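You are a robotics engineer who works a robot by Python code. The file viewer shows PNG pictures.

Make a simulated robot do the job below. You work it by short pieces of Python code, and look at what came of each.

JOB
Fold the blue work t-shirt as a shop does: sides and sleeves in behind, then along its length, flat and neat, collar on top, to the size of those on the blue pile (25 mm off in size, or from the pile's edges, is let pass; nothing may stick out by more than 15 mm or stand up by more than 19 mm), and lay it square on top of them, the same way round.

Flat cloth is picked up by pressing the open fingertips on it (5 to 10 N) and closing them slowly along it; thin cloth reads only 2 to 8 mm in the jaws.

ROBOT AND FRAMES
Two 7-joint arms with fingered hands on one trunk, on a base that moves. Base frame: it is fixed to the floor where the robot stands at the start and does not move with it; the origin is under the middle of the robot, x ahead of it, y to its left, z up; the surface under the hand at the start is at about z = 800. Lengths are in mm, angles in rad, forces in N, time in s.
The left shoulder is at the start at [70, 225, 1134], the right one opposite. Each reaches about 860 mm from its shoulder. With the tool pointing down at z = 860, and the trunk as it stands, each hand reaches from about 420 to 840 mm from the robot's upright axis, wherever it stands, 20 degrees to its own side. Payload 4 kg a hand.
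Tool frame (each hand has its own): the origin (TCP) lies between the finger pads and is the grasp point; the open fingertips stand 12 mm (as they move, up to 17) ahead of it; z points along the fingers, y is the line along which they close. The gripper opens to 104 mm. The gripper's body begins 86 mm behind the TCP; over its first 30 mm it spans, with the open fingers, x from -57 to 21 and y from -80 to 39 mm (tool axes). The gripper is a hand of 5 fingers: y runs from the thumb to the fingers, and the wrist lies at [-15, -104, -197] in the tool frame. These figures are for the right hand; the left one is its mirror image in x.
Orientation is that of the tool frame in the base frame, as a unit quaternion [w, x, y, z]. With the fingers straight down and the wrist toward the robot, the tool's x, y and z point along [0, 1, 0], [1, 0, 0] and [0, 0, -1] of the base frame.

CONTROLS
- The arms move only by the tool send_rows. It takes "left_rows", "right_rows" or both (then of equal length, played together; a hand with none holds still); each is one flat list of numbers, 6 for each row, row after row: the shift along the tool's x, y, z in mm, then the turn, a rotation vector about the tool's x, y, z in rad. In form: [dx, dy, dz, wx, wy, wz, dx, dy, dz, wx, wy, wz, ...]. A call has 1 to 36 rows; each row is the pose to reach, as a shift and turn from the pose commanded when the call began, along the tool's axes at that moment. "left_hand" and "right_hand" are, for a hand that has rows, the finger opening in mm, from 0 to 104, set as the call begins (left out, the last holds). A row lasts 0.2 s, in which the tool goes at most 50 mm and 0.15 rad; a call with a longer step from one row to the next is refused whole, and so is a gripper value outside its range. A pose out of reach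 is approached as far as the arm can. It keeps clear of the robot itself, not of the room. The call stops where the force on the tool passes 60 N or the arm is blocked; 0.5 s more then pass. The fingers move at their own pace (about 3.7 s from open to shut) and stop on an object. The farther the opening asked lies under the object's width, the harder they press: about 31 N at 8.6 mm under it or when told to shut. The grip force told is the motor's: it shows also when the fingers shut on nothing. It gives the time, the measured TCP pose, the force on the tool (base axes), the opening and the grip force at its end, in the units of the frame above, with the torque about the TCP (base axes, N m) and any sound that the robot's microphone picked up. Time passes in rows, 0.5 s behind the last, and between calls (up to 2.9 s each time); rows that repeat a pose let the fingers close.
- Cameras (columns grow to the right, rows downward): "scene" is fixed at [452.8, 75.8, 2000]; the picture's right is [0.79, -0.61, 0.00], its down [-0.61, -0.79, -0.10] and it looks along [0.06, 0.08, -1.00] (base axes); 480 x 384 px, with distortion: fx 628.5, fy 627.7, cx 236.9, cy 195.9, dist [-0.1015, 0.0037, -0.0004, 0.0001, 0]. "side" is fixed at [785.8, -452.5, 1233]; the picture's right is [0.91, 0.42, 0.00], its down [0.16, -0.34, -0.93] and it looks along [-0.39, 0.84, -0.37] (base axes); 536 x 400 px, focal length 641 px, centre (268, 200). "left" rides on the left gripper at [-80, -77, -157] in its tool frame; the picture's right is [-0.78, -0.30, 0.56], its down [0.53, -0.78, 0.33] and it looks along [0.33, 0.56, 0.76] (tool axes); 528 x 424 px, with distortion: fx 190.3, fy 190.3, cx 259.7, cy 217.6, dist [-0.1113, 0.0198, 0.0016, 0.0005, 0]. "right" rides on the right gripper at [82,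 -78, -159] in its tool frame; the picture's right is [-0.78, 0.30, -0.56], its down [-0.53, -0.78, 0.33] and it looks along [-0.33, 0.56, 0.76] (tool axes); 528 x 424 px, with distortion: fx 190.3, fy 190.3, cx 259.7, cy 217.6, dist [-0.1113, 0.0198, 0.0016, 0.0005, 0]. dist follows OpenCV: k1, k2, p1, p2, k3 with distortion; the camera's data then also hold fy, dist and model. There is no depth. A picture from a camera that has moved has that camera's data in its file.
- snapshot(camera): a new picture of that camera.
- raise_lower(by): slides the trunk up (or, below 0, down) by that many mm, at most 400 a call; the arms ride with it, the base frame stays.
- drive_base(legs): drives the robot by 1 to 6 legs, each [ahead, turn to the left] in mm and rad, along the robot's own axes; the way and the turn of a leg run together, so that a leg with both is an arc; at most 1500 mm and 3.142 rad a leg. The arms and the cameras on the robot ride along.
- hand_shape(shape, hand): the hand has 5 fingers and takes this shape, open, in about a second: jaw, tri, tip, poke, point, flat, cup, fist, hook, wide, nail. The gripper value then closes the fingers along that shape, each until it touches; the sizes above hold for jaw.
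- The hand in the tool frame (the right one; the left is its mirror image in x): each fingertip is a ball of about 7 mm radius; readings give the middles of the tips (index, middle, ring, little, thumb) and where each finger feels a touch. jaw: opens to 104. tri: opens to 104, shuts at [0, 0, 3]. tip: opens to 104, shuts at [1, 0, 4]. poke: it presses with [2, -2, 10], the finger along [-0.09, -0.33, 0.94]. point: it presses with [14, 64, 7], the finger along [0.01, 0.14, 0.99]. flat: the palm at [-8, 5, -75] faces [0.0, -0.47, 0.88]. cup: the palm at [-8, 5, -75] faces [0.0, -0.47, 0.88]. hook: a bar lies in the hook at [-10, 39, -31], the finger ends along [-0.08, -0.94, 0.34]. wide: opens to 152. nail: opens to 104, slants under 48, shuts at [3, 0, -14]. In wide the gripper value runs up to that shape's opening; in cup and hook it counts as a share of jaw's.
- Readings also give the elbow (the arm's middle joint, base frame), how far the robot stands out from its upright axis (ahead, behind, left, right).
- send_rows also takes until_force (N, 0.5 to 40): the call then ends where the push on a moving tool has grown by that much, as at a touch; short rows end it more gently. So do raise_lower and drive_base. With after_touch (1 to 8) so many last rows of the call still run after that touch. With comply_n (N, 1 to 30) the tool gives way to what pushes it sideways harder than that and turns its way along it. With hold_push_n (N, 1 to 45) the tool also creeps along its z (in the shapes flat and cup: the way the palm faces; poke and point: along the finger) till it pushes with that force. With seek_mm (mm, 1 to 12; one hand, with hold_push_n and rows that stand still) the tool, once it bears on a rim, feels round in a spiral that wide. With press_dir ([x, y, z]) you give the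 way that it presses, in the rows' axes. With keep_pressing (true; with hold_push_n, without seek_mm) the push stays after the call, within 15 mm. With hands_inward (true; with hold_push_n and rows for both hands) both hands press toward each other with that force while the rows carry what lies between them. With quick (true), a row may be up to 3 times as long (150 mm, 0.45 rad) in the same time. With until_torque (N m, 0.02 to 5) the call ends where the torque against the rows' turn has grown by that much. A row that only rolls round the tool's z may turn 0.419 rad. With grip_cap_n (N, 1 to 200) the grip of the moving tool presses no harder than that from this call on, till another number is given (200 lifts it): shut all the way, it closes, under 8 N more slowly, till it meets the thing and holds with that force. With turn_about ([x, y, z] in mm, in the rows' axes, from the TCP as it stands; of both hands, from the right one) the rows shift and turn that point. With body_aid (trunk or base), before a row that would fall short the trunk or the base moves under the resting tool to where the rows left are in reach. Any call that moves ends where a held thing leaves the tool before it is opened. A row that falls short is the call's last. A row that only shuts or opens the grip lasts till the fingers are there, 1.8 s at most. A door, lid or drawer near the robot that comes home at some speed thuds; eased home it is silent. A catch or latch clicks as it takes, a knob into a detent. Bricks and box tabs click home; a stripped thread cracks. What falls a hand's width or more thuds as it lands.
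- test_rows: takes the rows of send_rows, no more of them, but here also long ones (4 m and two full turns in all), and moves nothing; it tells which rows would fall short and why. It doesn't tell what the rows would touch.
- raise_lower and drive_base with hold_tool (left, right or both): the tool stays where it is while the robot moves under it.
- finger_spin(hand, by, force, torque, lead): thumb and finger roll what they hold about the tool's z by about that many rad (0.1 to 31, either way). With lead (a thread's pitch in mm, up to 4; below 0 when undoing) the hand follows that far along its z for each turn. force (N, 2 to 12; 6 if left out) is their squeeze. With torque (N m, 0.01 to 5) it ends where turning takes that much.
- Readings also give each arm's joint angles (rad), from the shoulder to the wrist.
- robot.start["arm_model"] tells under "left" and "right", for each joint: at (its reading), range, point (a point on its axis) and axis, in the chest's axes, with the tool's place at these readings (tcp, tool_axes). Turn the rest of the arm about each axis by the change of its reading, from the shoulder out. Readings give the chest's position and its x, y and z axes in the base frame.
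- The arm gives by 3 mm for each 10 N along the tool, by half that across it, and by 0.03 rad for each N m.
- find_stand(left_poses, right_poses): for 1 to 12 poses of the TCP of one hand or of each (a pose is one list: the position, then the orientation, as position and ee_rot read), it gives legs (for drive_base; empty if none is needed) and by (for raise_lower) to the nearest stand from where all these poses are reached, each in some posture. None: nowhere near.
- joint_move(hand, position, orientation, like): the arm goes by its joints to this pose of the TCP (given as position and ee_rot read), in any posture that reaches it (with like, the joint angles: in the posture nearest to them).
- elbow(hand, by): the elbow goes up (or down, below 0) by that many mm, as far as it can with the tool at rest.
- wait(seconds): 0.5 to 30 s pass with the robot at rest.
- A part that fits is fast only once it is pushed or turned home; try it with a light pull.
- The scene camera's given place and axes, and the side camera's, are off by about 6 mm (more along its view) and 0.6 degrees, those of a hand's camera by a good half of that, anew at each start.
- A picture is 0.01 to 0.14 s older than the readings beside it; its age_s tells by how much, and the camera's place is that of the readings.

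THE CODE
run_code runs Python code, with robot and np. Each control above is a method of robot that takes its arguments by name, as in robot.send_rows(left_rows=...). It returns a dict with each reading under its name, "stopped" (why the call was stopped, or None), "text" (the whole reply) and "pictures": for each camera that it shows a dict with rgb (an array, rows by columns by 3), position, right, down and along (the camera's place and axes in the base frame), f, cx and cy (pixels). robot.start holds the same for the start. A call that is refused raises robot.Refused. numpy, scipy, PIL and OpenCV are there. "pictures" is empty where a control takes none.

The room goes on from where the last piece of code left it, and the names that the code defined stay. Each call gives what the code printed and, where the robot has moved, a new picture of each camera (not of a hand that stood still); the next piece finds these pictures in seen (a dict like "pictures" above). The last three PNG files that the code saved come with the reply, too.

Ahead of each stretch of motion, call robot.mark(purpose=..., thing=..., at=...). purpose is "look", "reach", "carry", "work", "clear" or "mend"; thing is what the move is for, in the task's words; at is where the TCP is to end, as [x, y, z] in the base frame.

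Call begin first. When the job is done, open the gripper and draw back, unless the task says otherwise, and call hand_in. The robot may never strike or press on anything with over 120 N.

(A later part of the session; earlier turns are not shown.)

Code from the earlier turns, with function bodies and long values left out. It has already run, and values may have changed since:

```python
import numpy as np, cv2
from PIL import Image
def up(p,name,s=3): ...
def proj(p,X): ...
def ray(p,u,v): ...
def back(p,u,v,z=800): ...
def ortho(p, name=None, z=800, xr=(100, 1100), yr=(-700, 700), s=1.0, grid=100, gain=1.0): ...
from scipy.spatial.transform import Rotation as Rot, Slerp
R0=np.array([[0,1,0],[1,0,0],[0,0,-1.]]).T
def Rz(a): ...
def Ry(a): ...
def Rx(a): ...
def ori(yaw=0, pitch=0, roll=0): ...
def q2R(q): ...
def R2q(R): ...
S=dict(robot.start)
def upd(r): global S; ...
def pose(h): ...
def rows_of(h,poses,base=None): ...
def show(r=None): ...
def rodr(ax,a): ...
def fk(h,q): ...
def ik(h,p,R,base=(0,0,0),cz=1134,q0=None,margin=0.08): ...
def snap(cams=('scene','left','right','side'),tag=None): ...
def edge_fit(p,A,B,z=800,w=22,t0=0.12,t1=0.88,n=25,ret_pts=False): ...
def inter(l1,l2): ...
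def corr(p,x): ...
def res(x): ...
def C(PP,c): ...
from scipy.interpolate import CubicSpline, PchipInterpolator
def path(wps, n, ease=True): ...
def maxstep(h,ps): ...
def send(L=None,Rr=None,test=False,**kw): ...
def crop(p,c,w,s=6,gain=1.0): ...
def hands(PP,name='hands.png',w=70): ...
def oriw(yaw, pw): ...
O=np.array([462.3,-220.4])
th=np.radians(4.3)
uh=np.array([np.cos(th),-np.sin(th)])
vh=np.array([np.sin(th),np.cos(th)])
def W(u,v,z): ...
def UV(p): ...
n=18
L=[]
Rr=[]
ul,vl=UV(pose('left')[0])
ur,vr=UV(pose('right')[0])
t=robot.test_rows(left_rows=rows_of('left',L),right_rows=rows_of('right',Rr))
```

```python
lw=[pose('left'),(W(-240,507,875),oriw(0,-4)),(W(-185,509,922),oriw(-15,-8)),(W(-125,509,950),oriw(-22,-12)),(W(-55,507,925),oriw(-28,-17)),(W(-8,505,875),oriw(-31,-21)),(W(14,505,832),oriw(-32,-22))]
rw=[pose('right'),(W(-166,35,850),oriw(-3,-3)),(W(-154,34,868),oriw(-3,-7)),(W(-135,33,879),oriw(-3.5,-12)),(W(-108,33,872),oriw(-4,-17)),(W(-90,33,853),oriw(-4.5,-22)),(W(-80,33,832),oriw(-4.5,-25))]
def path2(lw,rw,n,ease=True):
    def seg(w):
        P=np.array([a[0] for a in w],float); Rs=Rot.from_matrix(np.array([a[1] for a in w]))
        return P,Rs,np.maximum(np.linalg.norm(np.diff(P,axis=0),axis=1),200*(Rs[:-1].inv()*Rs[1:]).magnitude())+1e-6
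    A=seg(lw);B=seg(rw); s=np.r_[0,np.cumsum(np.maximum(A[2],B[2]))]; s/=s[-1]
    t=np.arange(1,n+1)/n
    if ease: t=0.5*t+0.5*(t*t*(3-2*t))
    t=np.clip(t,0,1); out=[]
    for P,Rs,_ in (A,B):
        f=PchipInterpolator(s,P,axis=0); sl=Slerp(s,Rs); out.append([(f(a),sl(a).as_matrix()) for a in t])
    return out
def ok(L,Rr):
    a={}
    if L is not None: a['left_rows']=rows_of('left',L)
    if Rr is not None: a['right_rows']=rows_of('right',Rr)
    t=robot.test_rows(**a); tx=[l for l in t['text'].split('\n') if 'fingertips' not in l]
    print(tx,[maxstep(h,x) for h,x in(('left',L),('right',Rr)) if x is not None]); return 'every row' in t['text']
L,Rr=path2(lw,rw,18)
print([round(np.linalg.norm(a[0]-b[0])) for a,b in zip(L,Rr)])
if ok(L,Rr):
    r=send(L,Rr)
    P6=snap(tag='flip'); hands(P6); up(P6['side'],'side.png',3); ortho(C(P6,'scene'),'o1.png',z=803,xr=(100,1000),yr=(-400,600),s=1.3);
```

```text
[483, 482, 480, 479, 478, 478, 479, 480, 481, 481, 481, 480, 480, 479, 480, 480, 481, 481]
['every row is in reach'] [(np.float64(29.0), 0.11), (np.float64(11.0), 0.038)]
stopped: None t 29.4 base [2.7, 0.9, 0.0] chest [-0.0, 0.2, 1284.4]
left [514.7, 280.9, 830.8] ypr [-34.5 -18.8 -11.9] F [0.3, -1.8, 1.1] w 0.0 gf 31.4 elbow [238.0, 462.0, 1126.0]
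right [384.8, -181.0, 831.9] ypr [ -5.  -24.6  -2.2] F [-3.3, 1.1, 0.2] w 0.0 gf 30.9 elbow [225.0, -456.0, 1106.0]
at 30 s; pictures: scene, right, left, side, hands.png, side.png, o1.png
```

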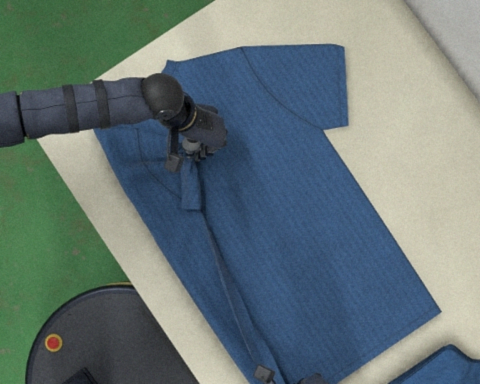

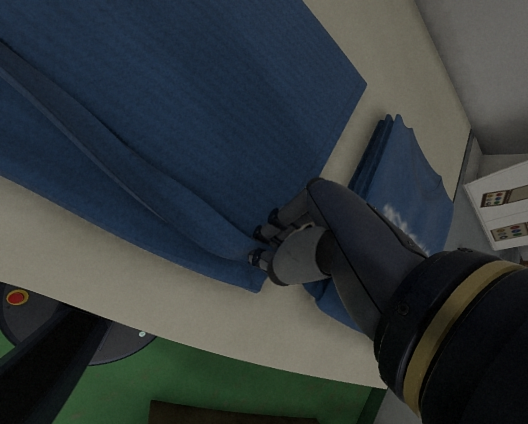

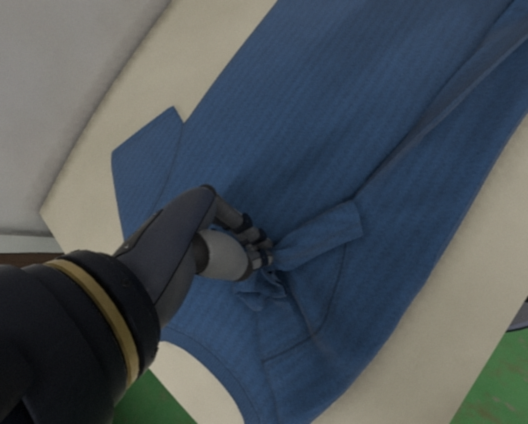

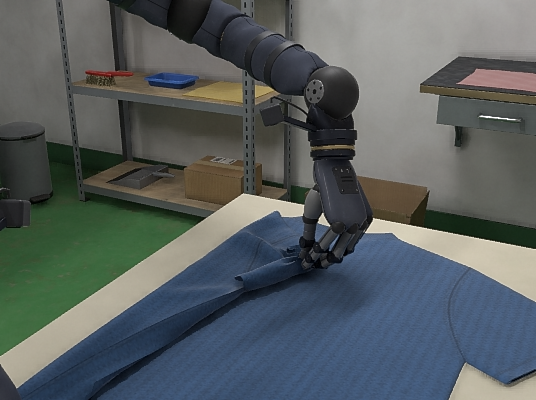

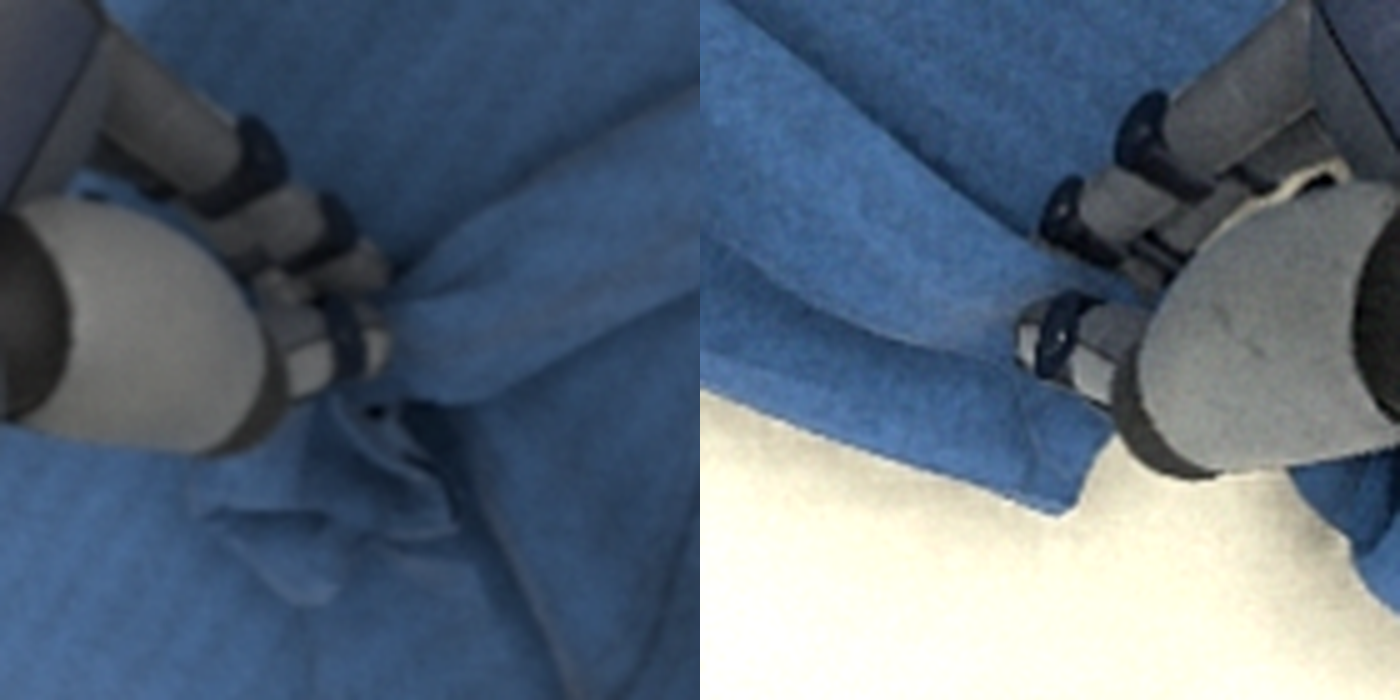

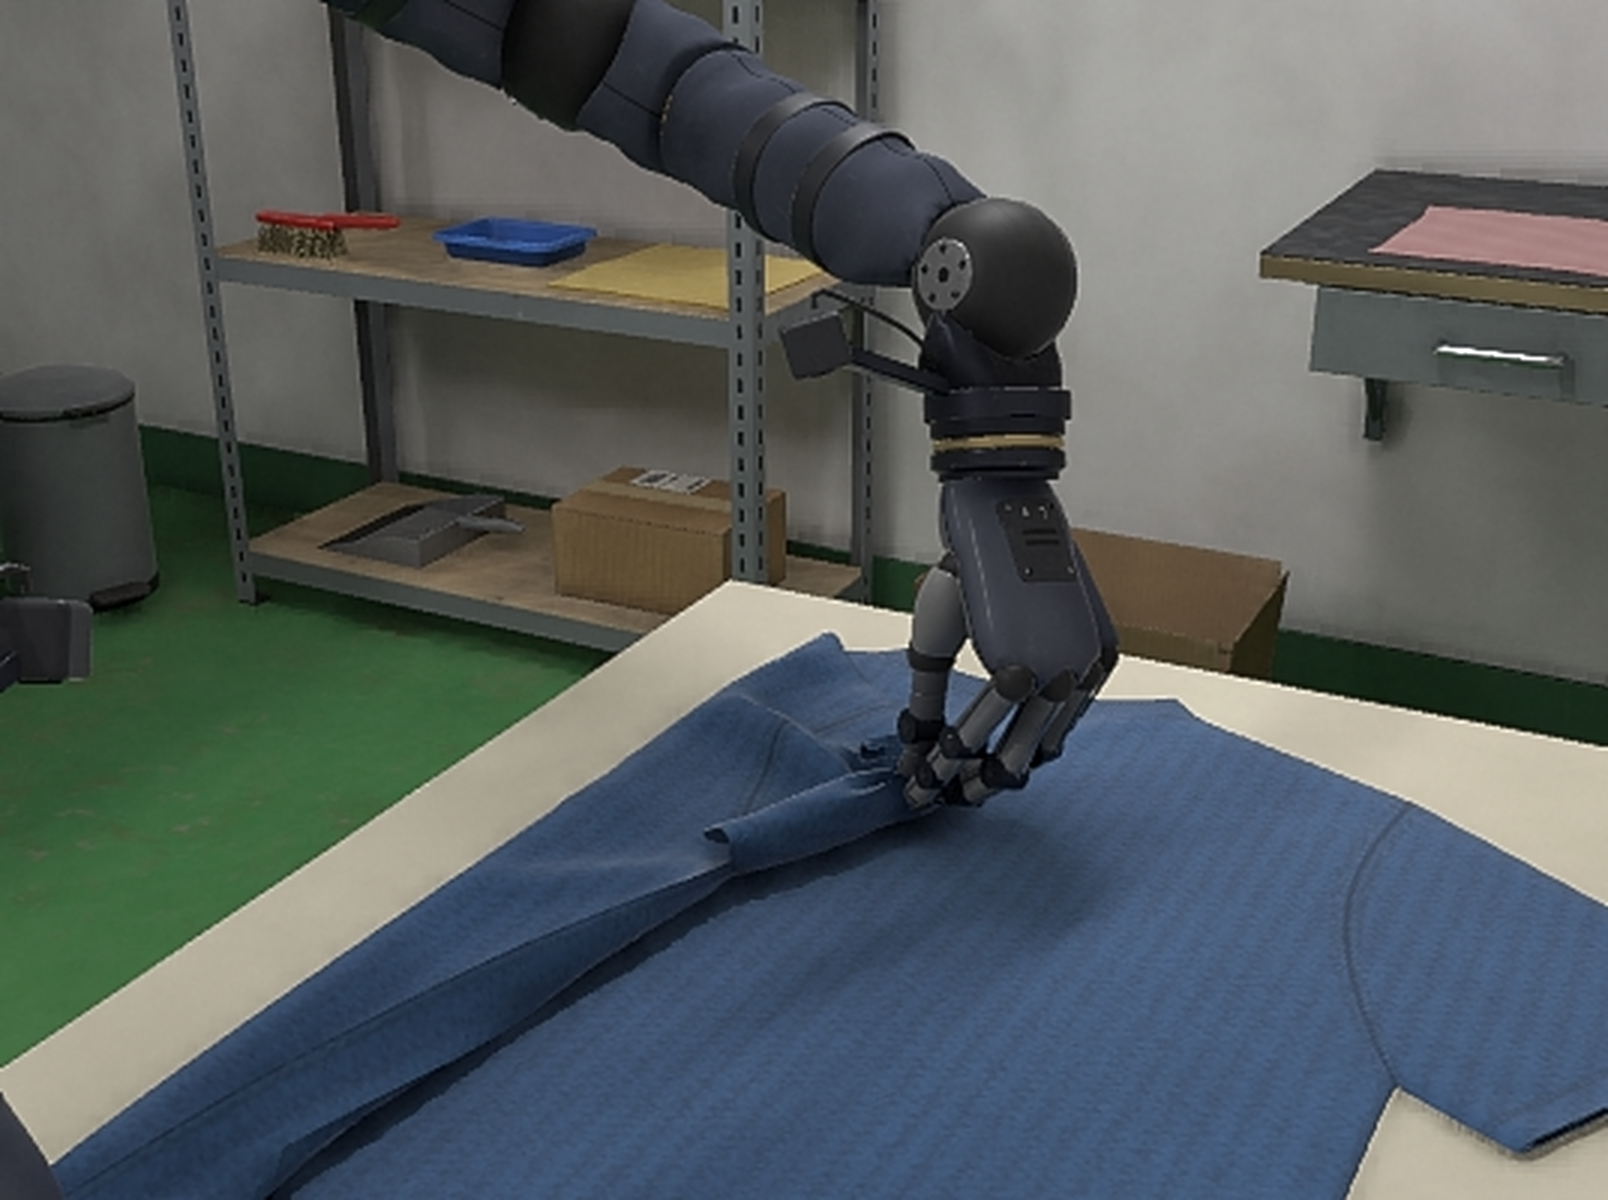

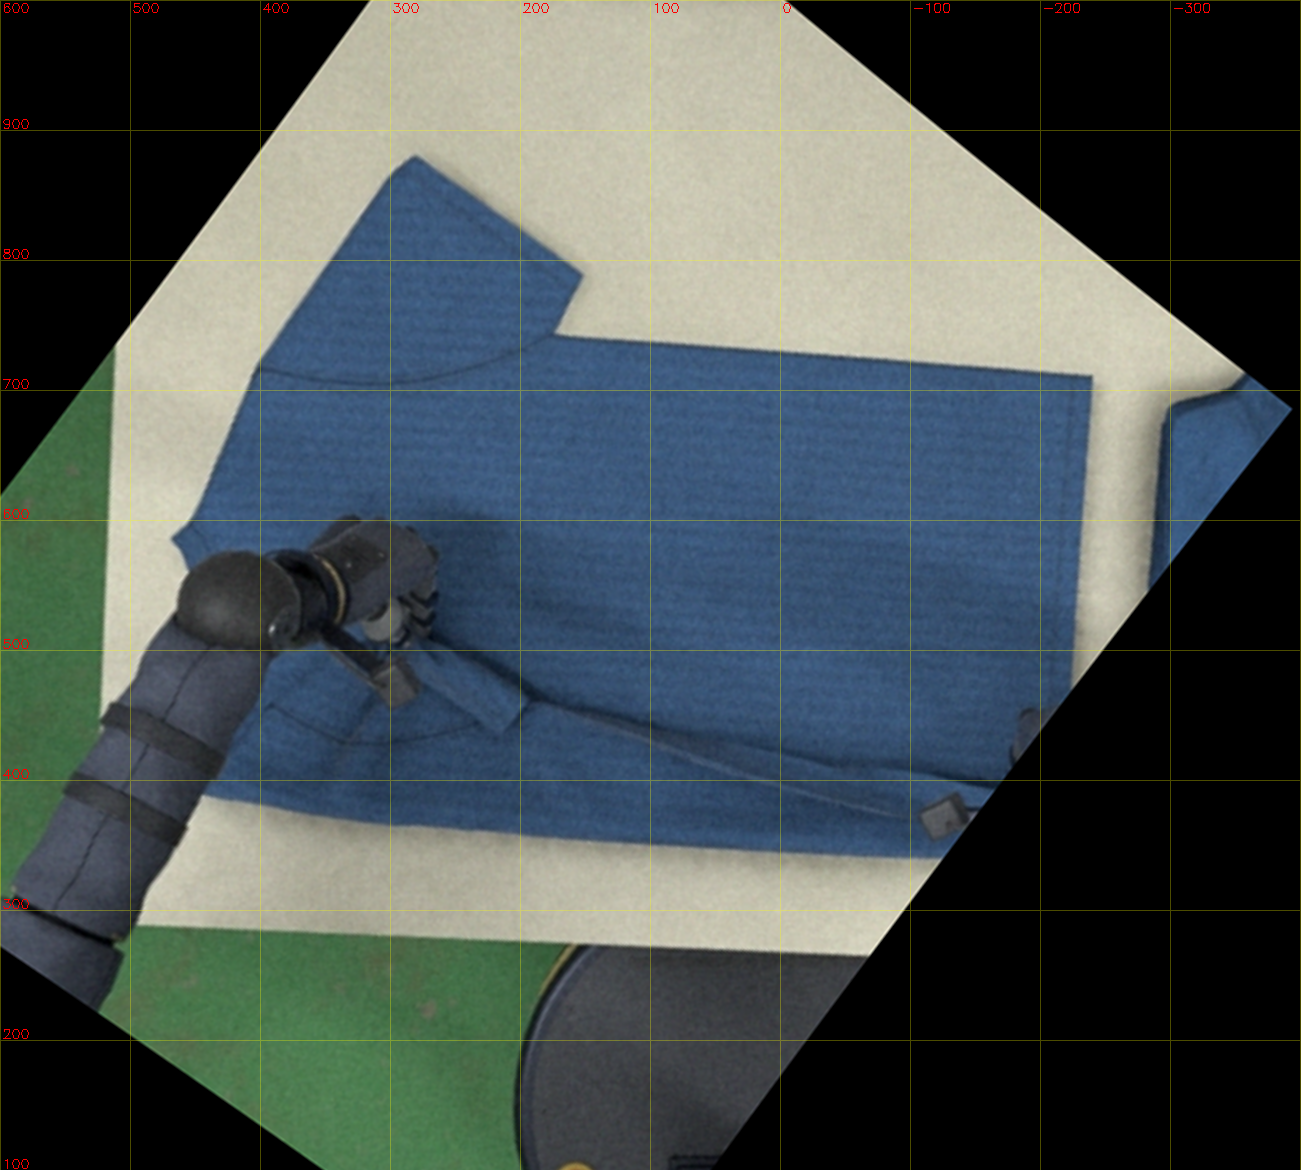

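```python
robot.mark(purpose='clear',thing='near side of the blue work t-shirt',at=[535,268,830])
pl=pose('left')[0]; pr=pose('right')[0]
L=path([pose('left'),(pl+np.array([15,-10,-1]),oriw(-32,-8))],7,ease=False)
Rr=path([pose('right'),(pr+np.array([18,-1,-3]),oriw(-4.5,-8))],7,ease=False)
r=send(L,Rr,left_hand=40,right_hand=40)
P7=snap(tag='rel'); hands(P7); up(P7['side'],'side.png',3); ortho(C(P7,'scene'),'o1.png',z=803,xr=(200,900),yr=(-300,550),s=1.5);
```

```text
stopped: None t 31.4 base [2.7, 0.9, 0.0] chest [0.1, 0.1, 1284.0]
left [529.9, 270.6, 830.4] ypr [-32.2  -6.8  -4.2] F [-0.2, -1.7, 0.4] w 40.0 gf 0.0 elbow [212.0, 476.0, 1123.0]
right [402.7, -181.5, 828.9] ypr [-4.5 -8.2 -0.7] F [-1.1, 0.1, 0.0] w 40.0 gf 0.1 elbow [204.0, -466.0, 1102.0]
at 31 s; pictures: scene, right, left, side, hands.png, side.png, o1.png
```

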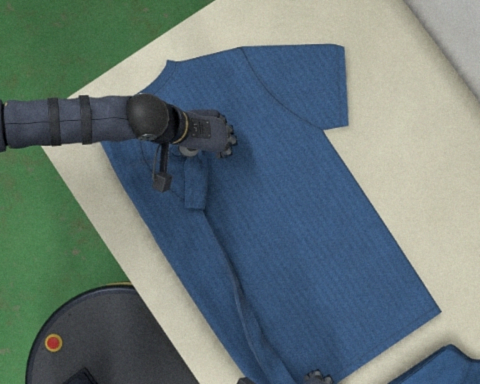

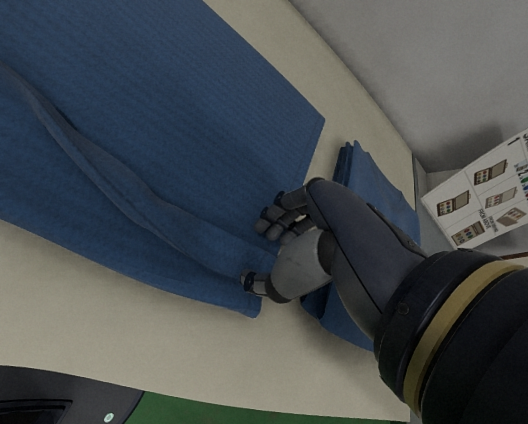

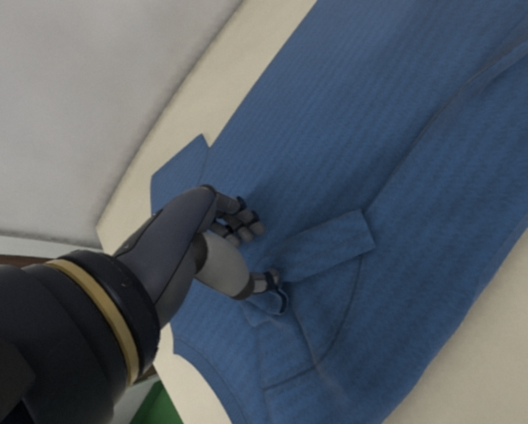

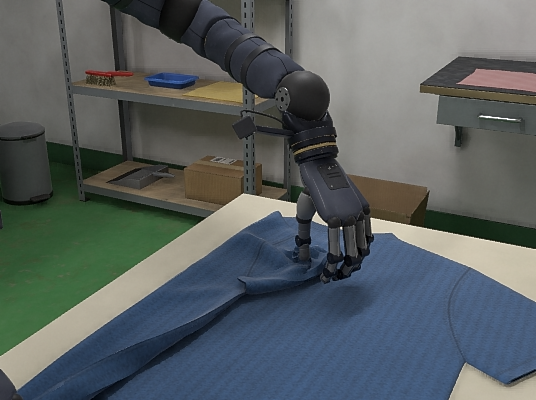

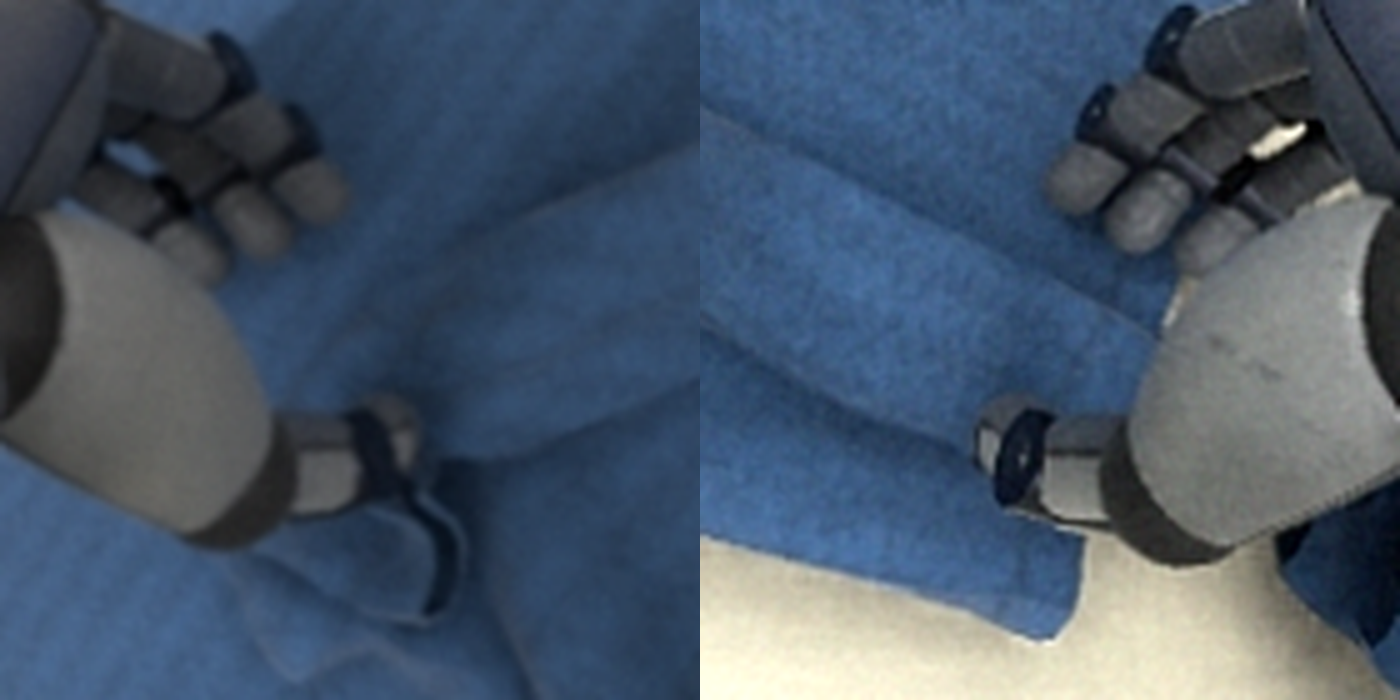

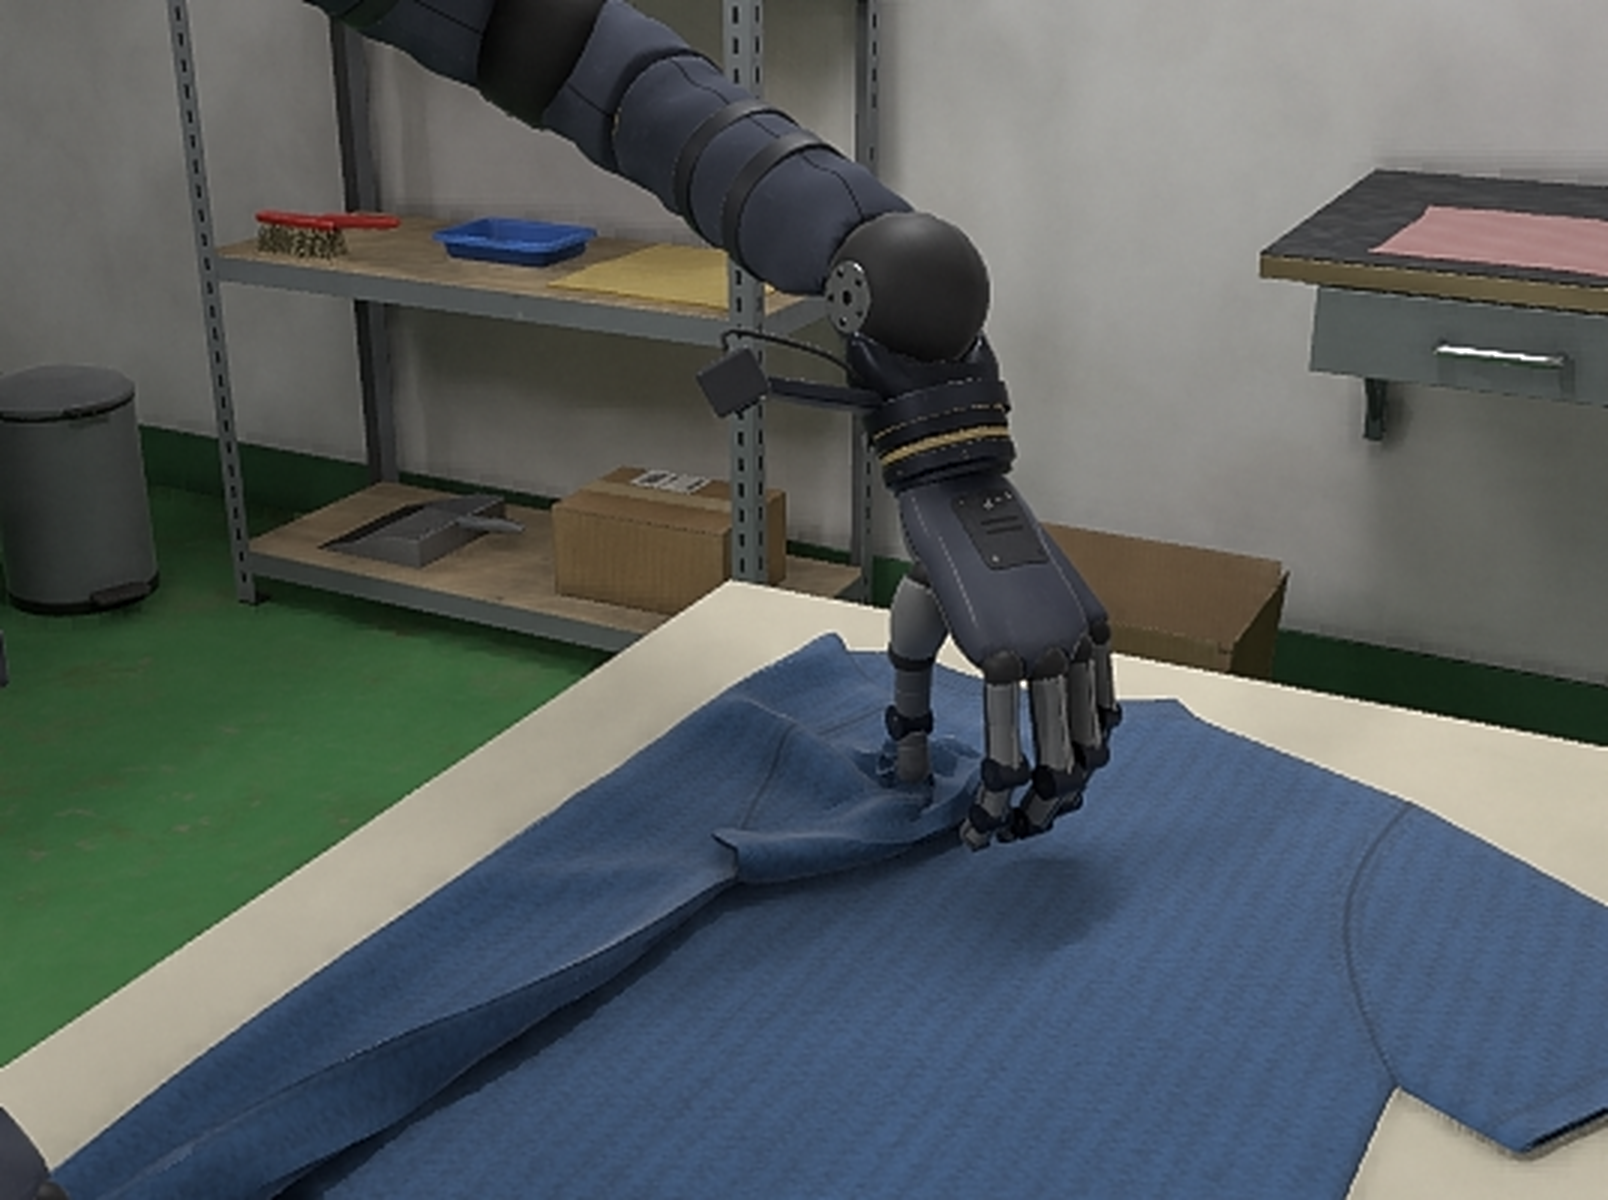

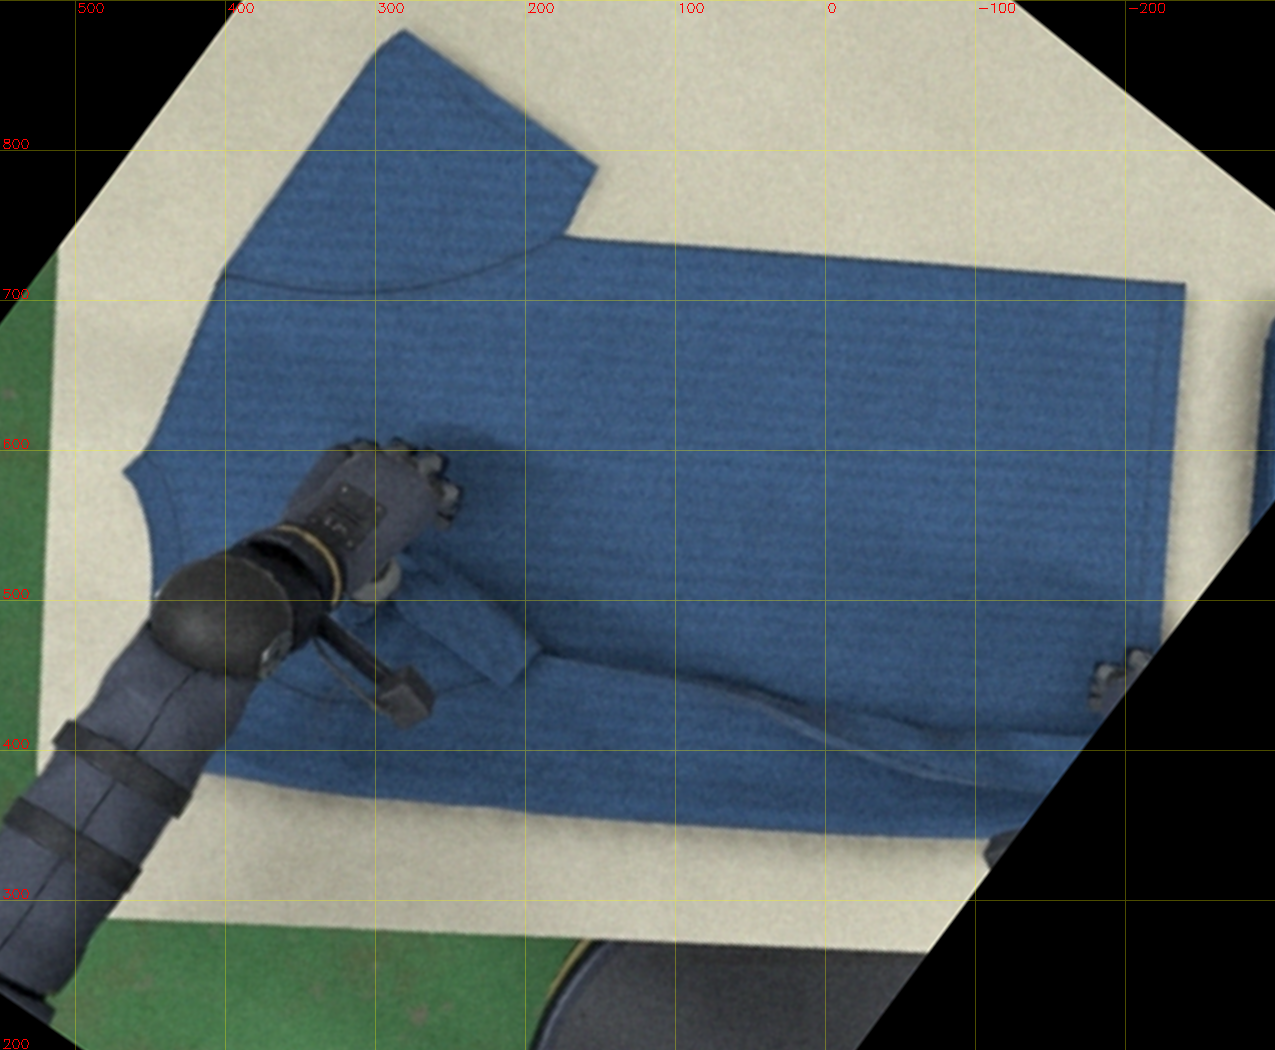

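```python
def tips(h):
    p,R=pose(h); return np.round(p+np.array(S[h+'_fingertips'])@R.T,1)
print(tips('left'),tips('right'))
def by_tip(h,i,pos,R):  # TCP pose that puts fingertip i (4 = thumb) at pos
    return (np.array(pos,float)-R@np.array(S[h+'_fingertips'][i]),R)
tl=tips('left')[4]; tr=tips('right')[4]
dl=np.array([0.93,-0.37]); dr=np.array([0.997,-0.075])
lw=[pose('left'),by_tip('left',4,np.r_[tl[:2]+dl*2,820],ori(-25,8)),by_tip('left',4,np.r_[tl[:2]+dl*40,817],ori(-25,10)),by_tip('left',4,np.r_[tl[:2]+dl*75,817],ori(-25,10)),by_tip('left',4,np.r_[tl[:2]+dl*105,860],ori(-25,8))]
rw=[pose('right'),by_tip('right',4,np.r_[tr[:2]-dr*3,821],ori(-4.5,8)),by_tip('right',4,np.r_[tr[:2]+dr*38,817],ori(-4.5,10)),by_tip('right',4,np.r_[tr[:2]+dr*75,817],ori(-4.5,10)),by_tip('right',4,np.r_[tr[:2]+dr*105,860],ori(-4.5,8))]
L,Rr=path2(lw,rw,16,ease=False)
robot.mark(purpose='work',thing='near side of the blue work t-shirt: brush its edge flat',at=[float(a) for a in L[-1][0]])
if ok(L,Rr):
    r=send(L,Rr)
    P8=snap(tag='brush'); up(P8['left'],'left.png',2); up(P8['side'],'side.png',3); ortho(C(P8,'scene'),'o1.png',z=803,xr=(200,900),yr=(-300,550),s=1.5);
```

```text
[[548.8 251.7 823.7]
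 [557.9 266.  821.7]
 [567.9 280.2 824.9]
 [578.4 291.7 835.4]
 [504.6 285.5 830.8]] [[ 429.4 -177.9  821. ]
 [ 428.3 -194.9  820.9]
 [ 428.4 -210.6  824.5]
 [ 431.3 -225.4  837.2]
 [ 375.2 -179.9  829.5]]
['every row is in reach'] [(np.float64(15.5), 0.059), (np.float64(15.4), 0.056)]
stopped: None t 35.0 base [2.7, 0.9, 0.0] chest [0.3, 0.1, 1284.9]
left [628.0, 236.0, 867.1] ypr [-24.7   7.8  -0.1] F [0.8, 0.0, -1.4] w 40.3 gf 0.1 elbow [245.0, 444.0, 1109.0]
right [506.6, -190.1, 865.8] ypr [-4.2  7.7  0. ] F [-0.4, -1.4, -1.4] w 40.0 gf 0.0 elbow [224.0, -459.0, 1110.0]
at 35 s; pictures: scene, right, left, side, left.png, side.png, o1.png
```

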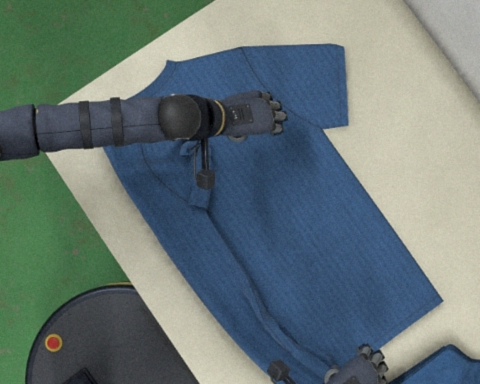

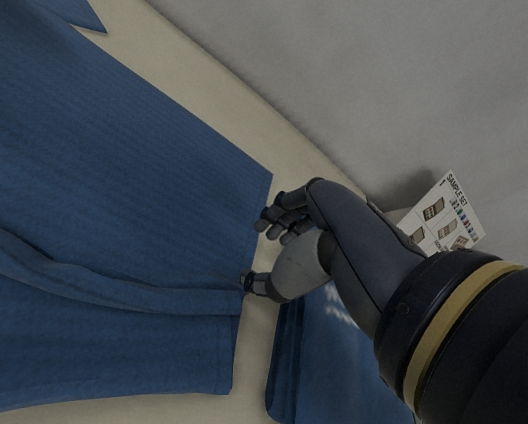

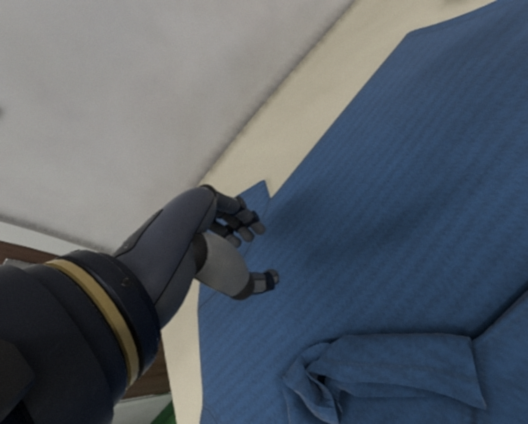

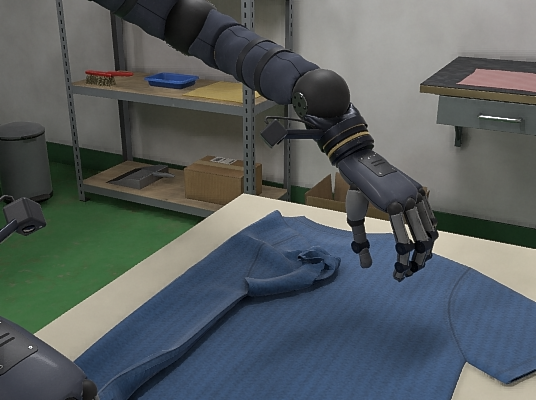

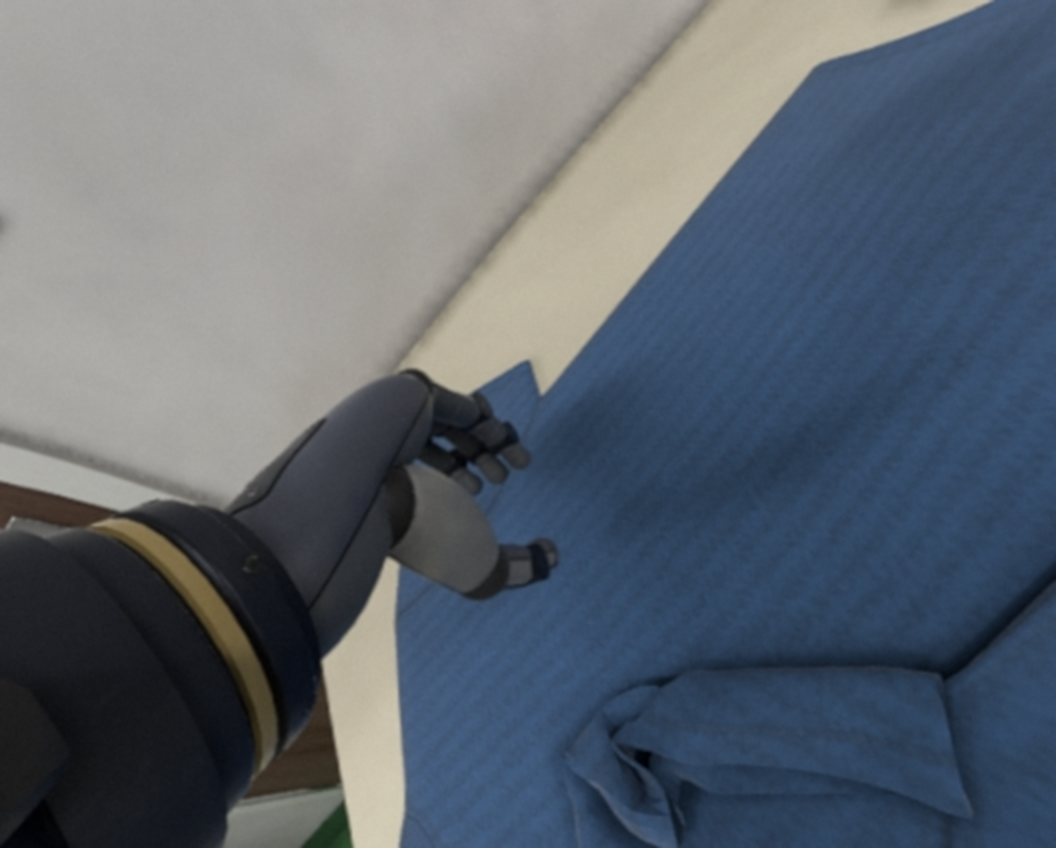

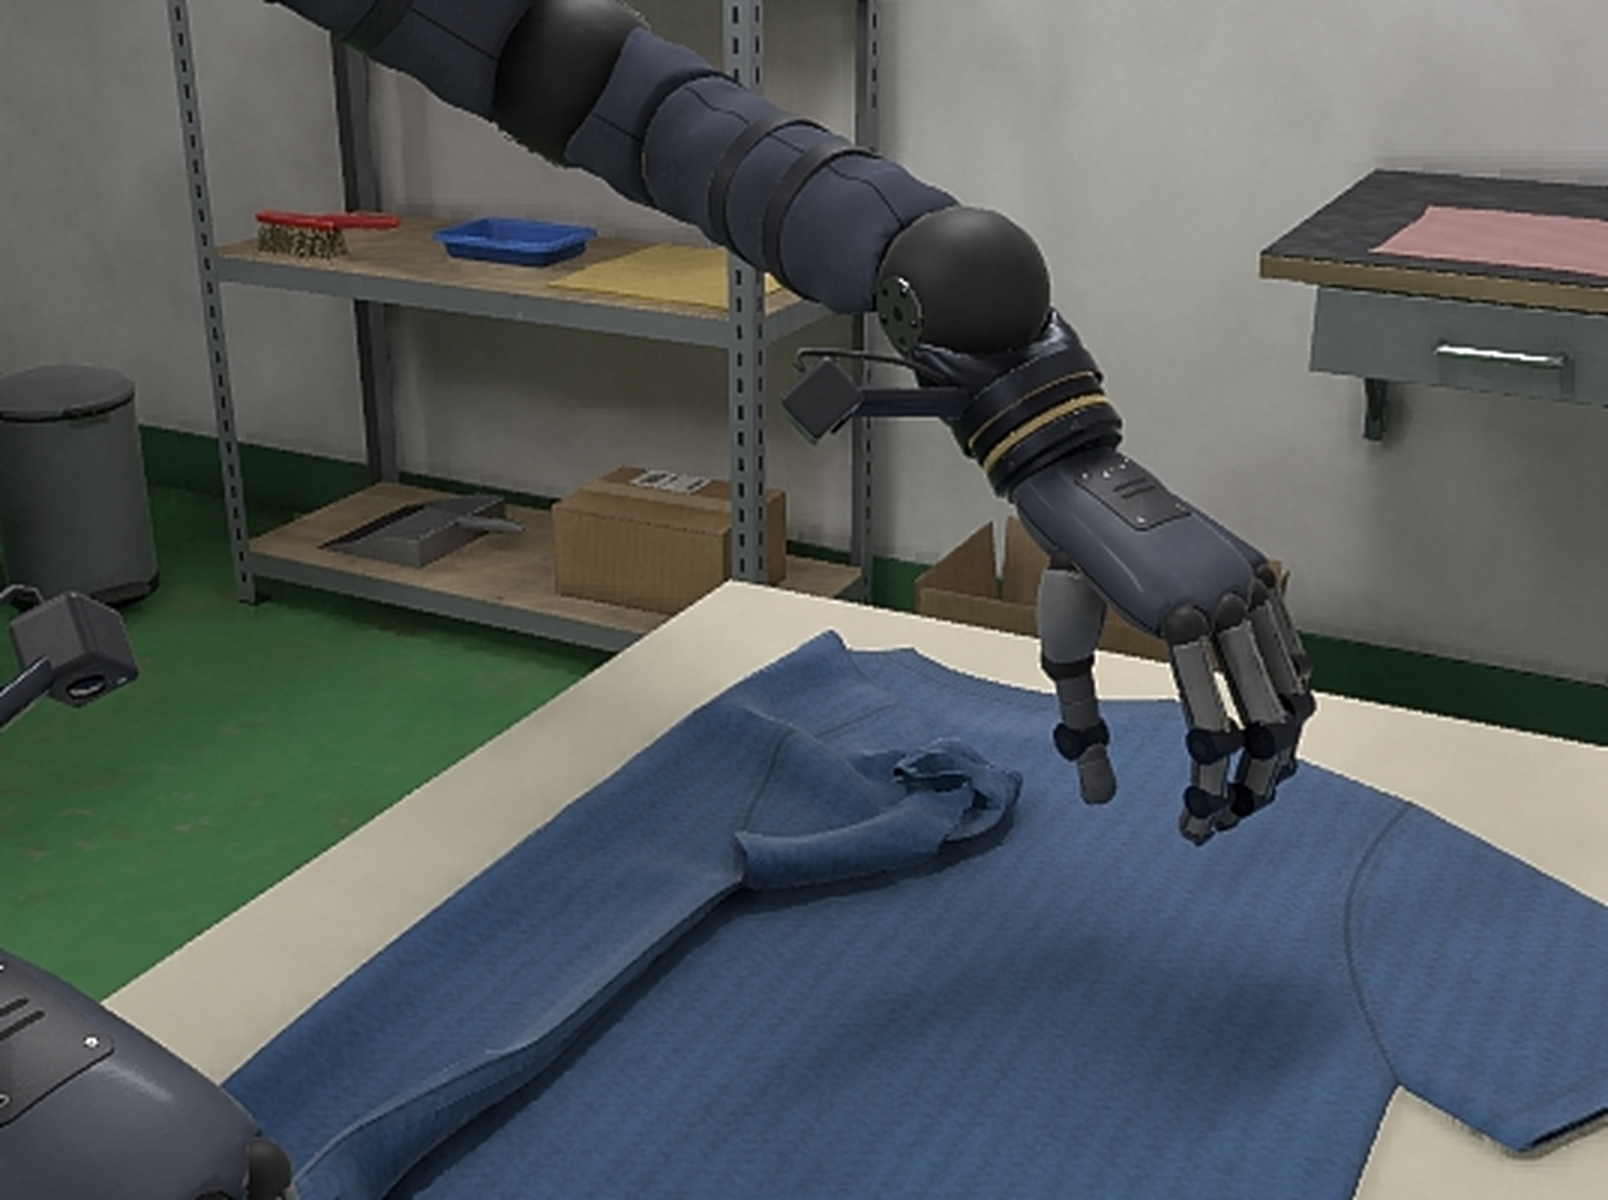

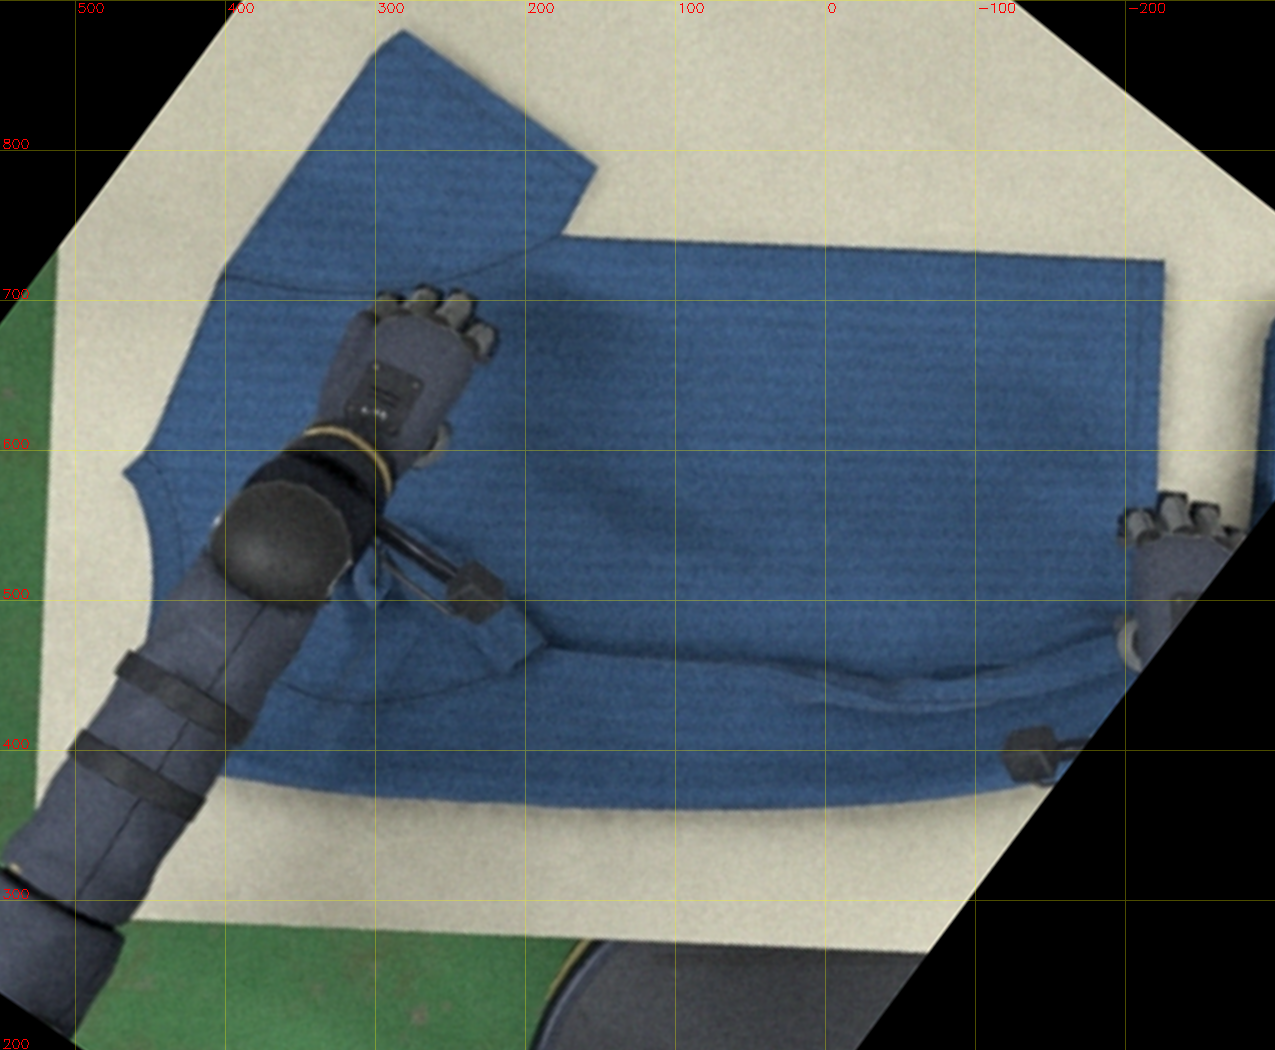

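```python
ortho(C(P8,'right'),'a.png',z=810,xr=(340,760),yr=(-300,120),s=3,grid=50,gain=2.2)
ortho(C(P8,'left'),'b.png',z=812,xr=(440,760),yr=(80,440),s=3.5,grid=50,gain=1.7)
p=P8['side']; Image.fromarray(p['rgb']).crop((220,200,360,310)).resize((1400,1100),Image.LANCZOS).save('c.png')
```

```text
at 35 s; pictures: a.png, b.png, c.png
```

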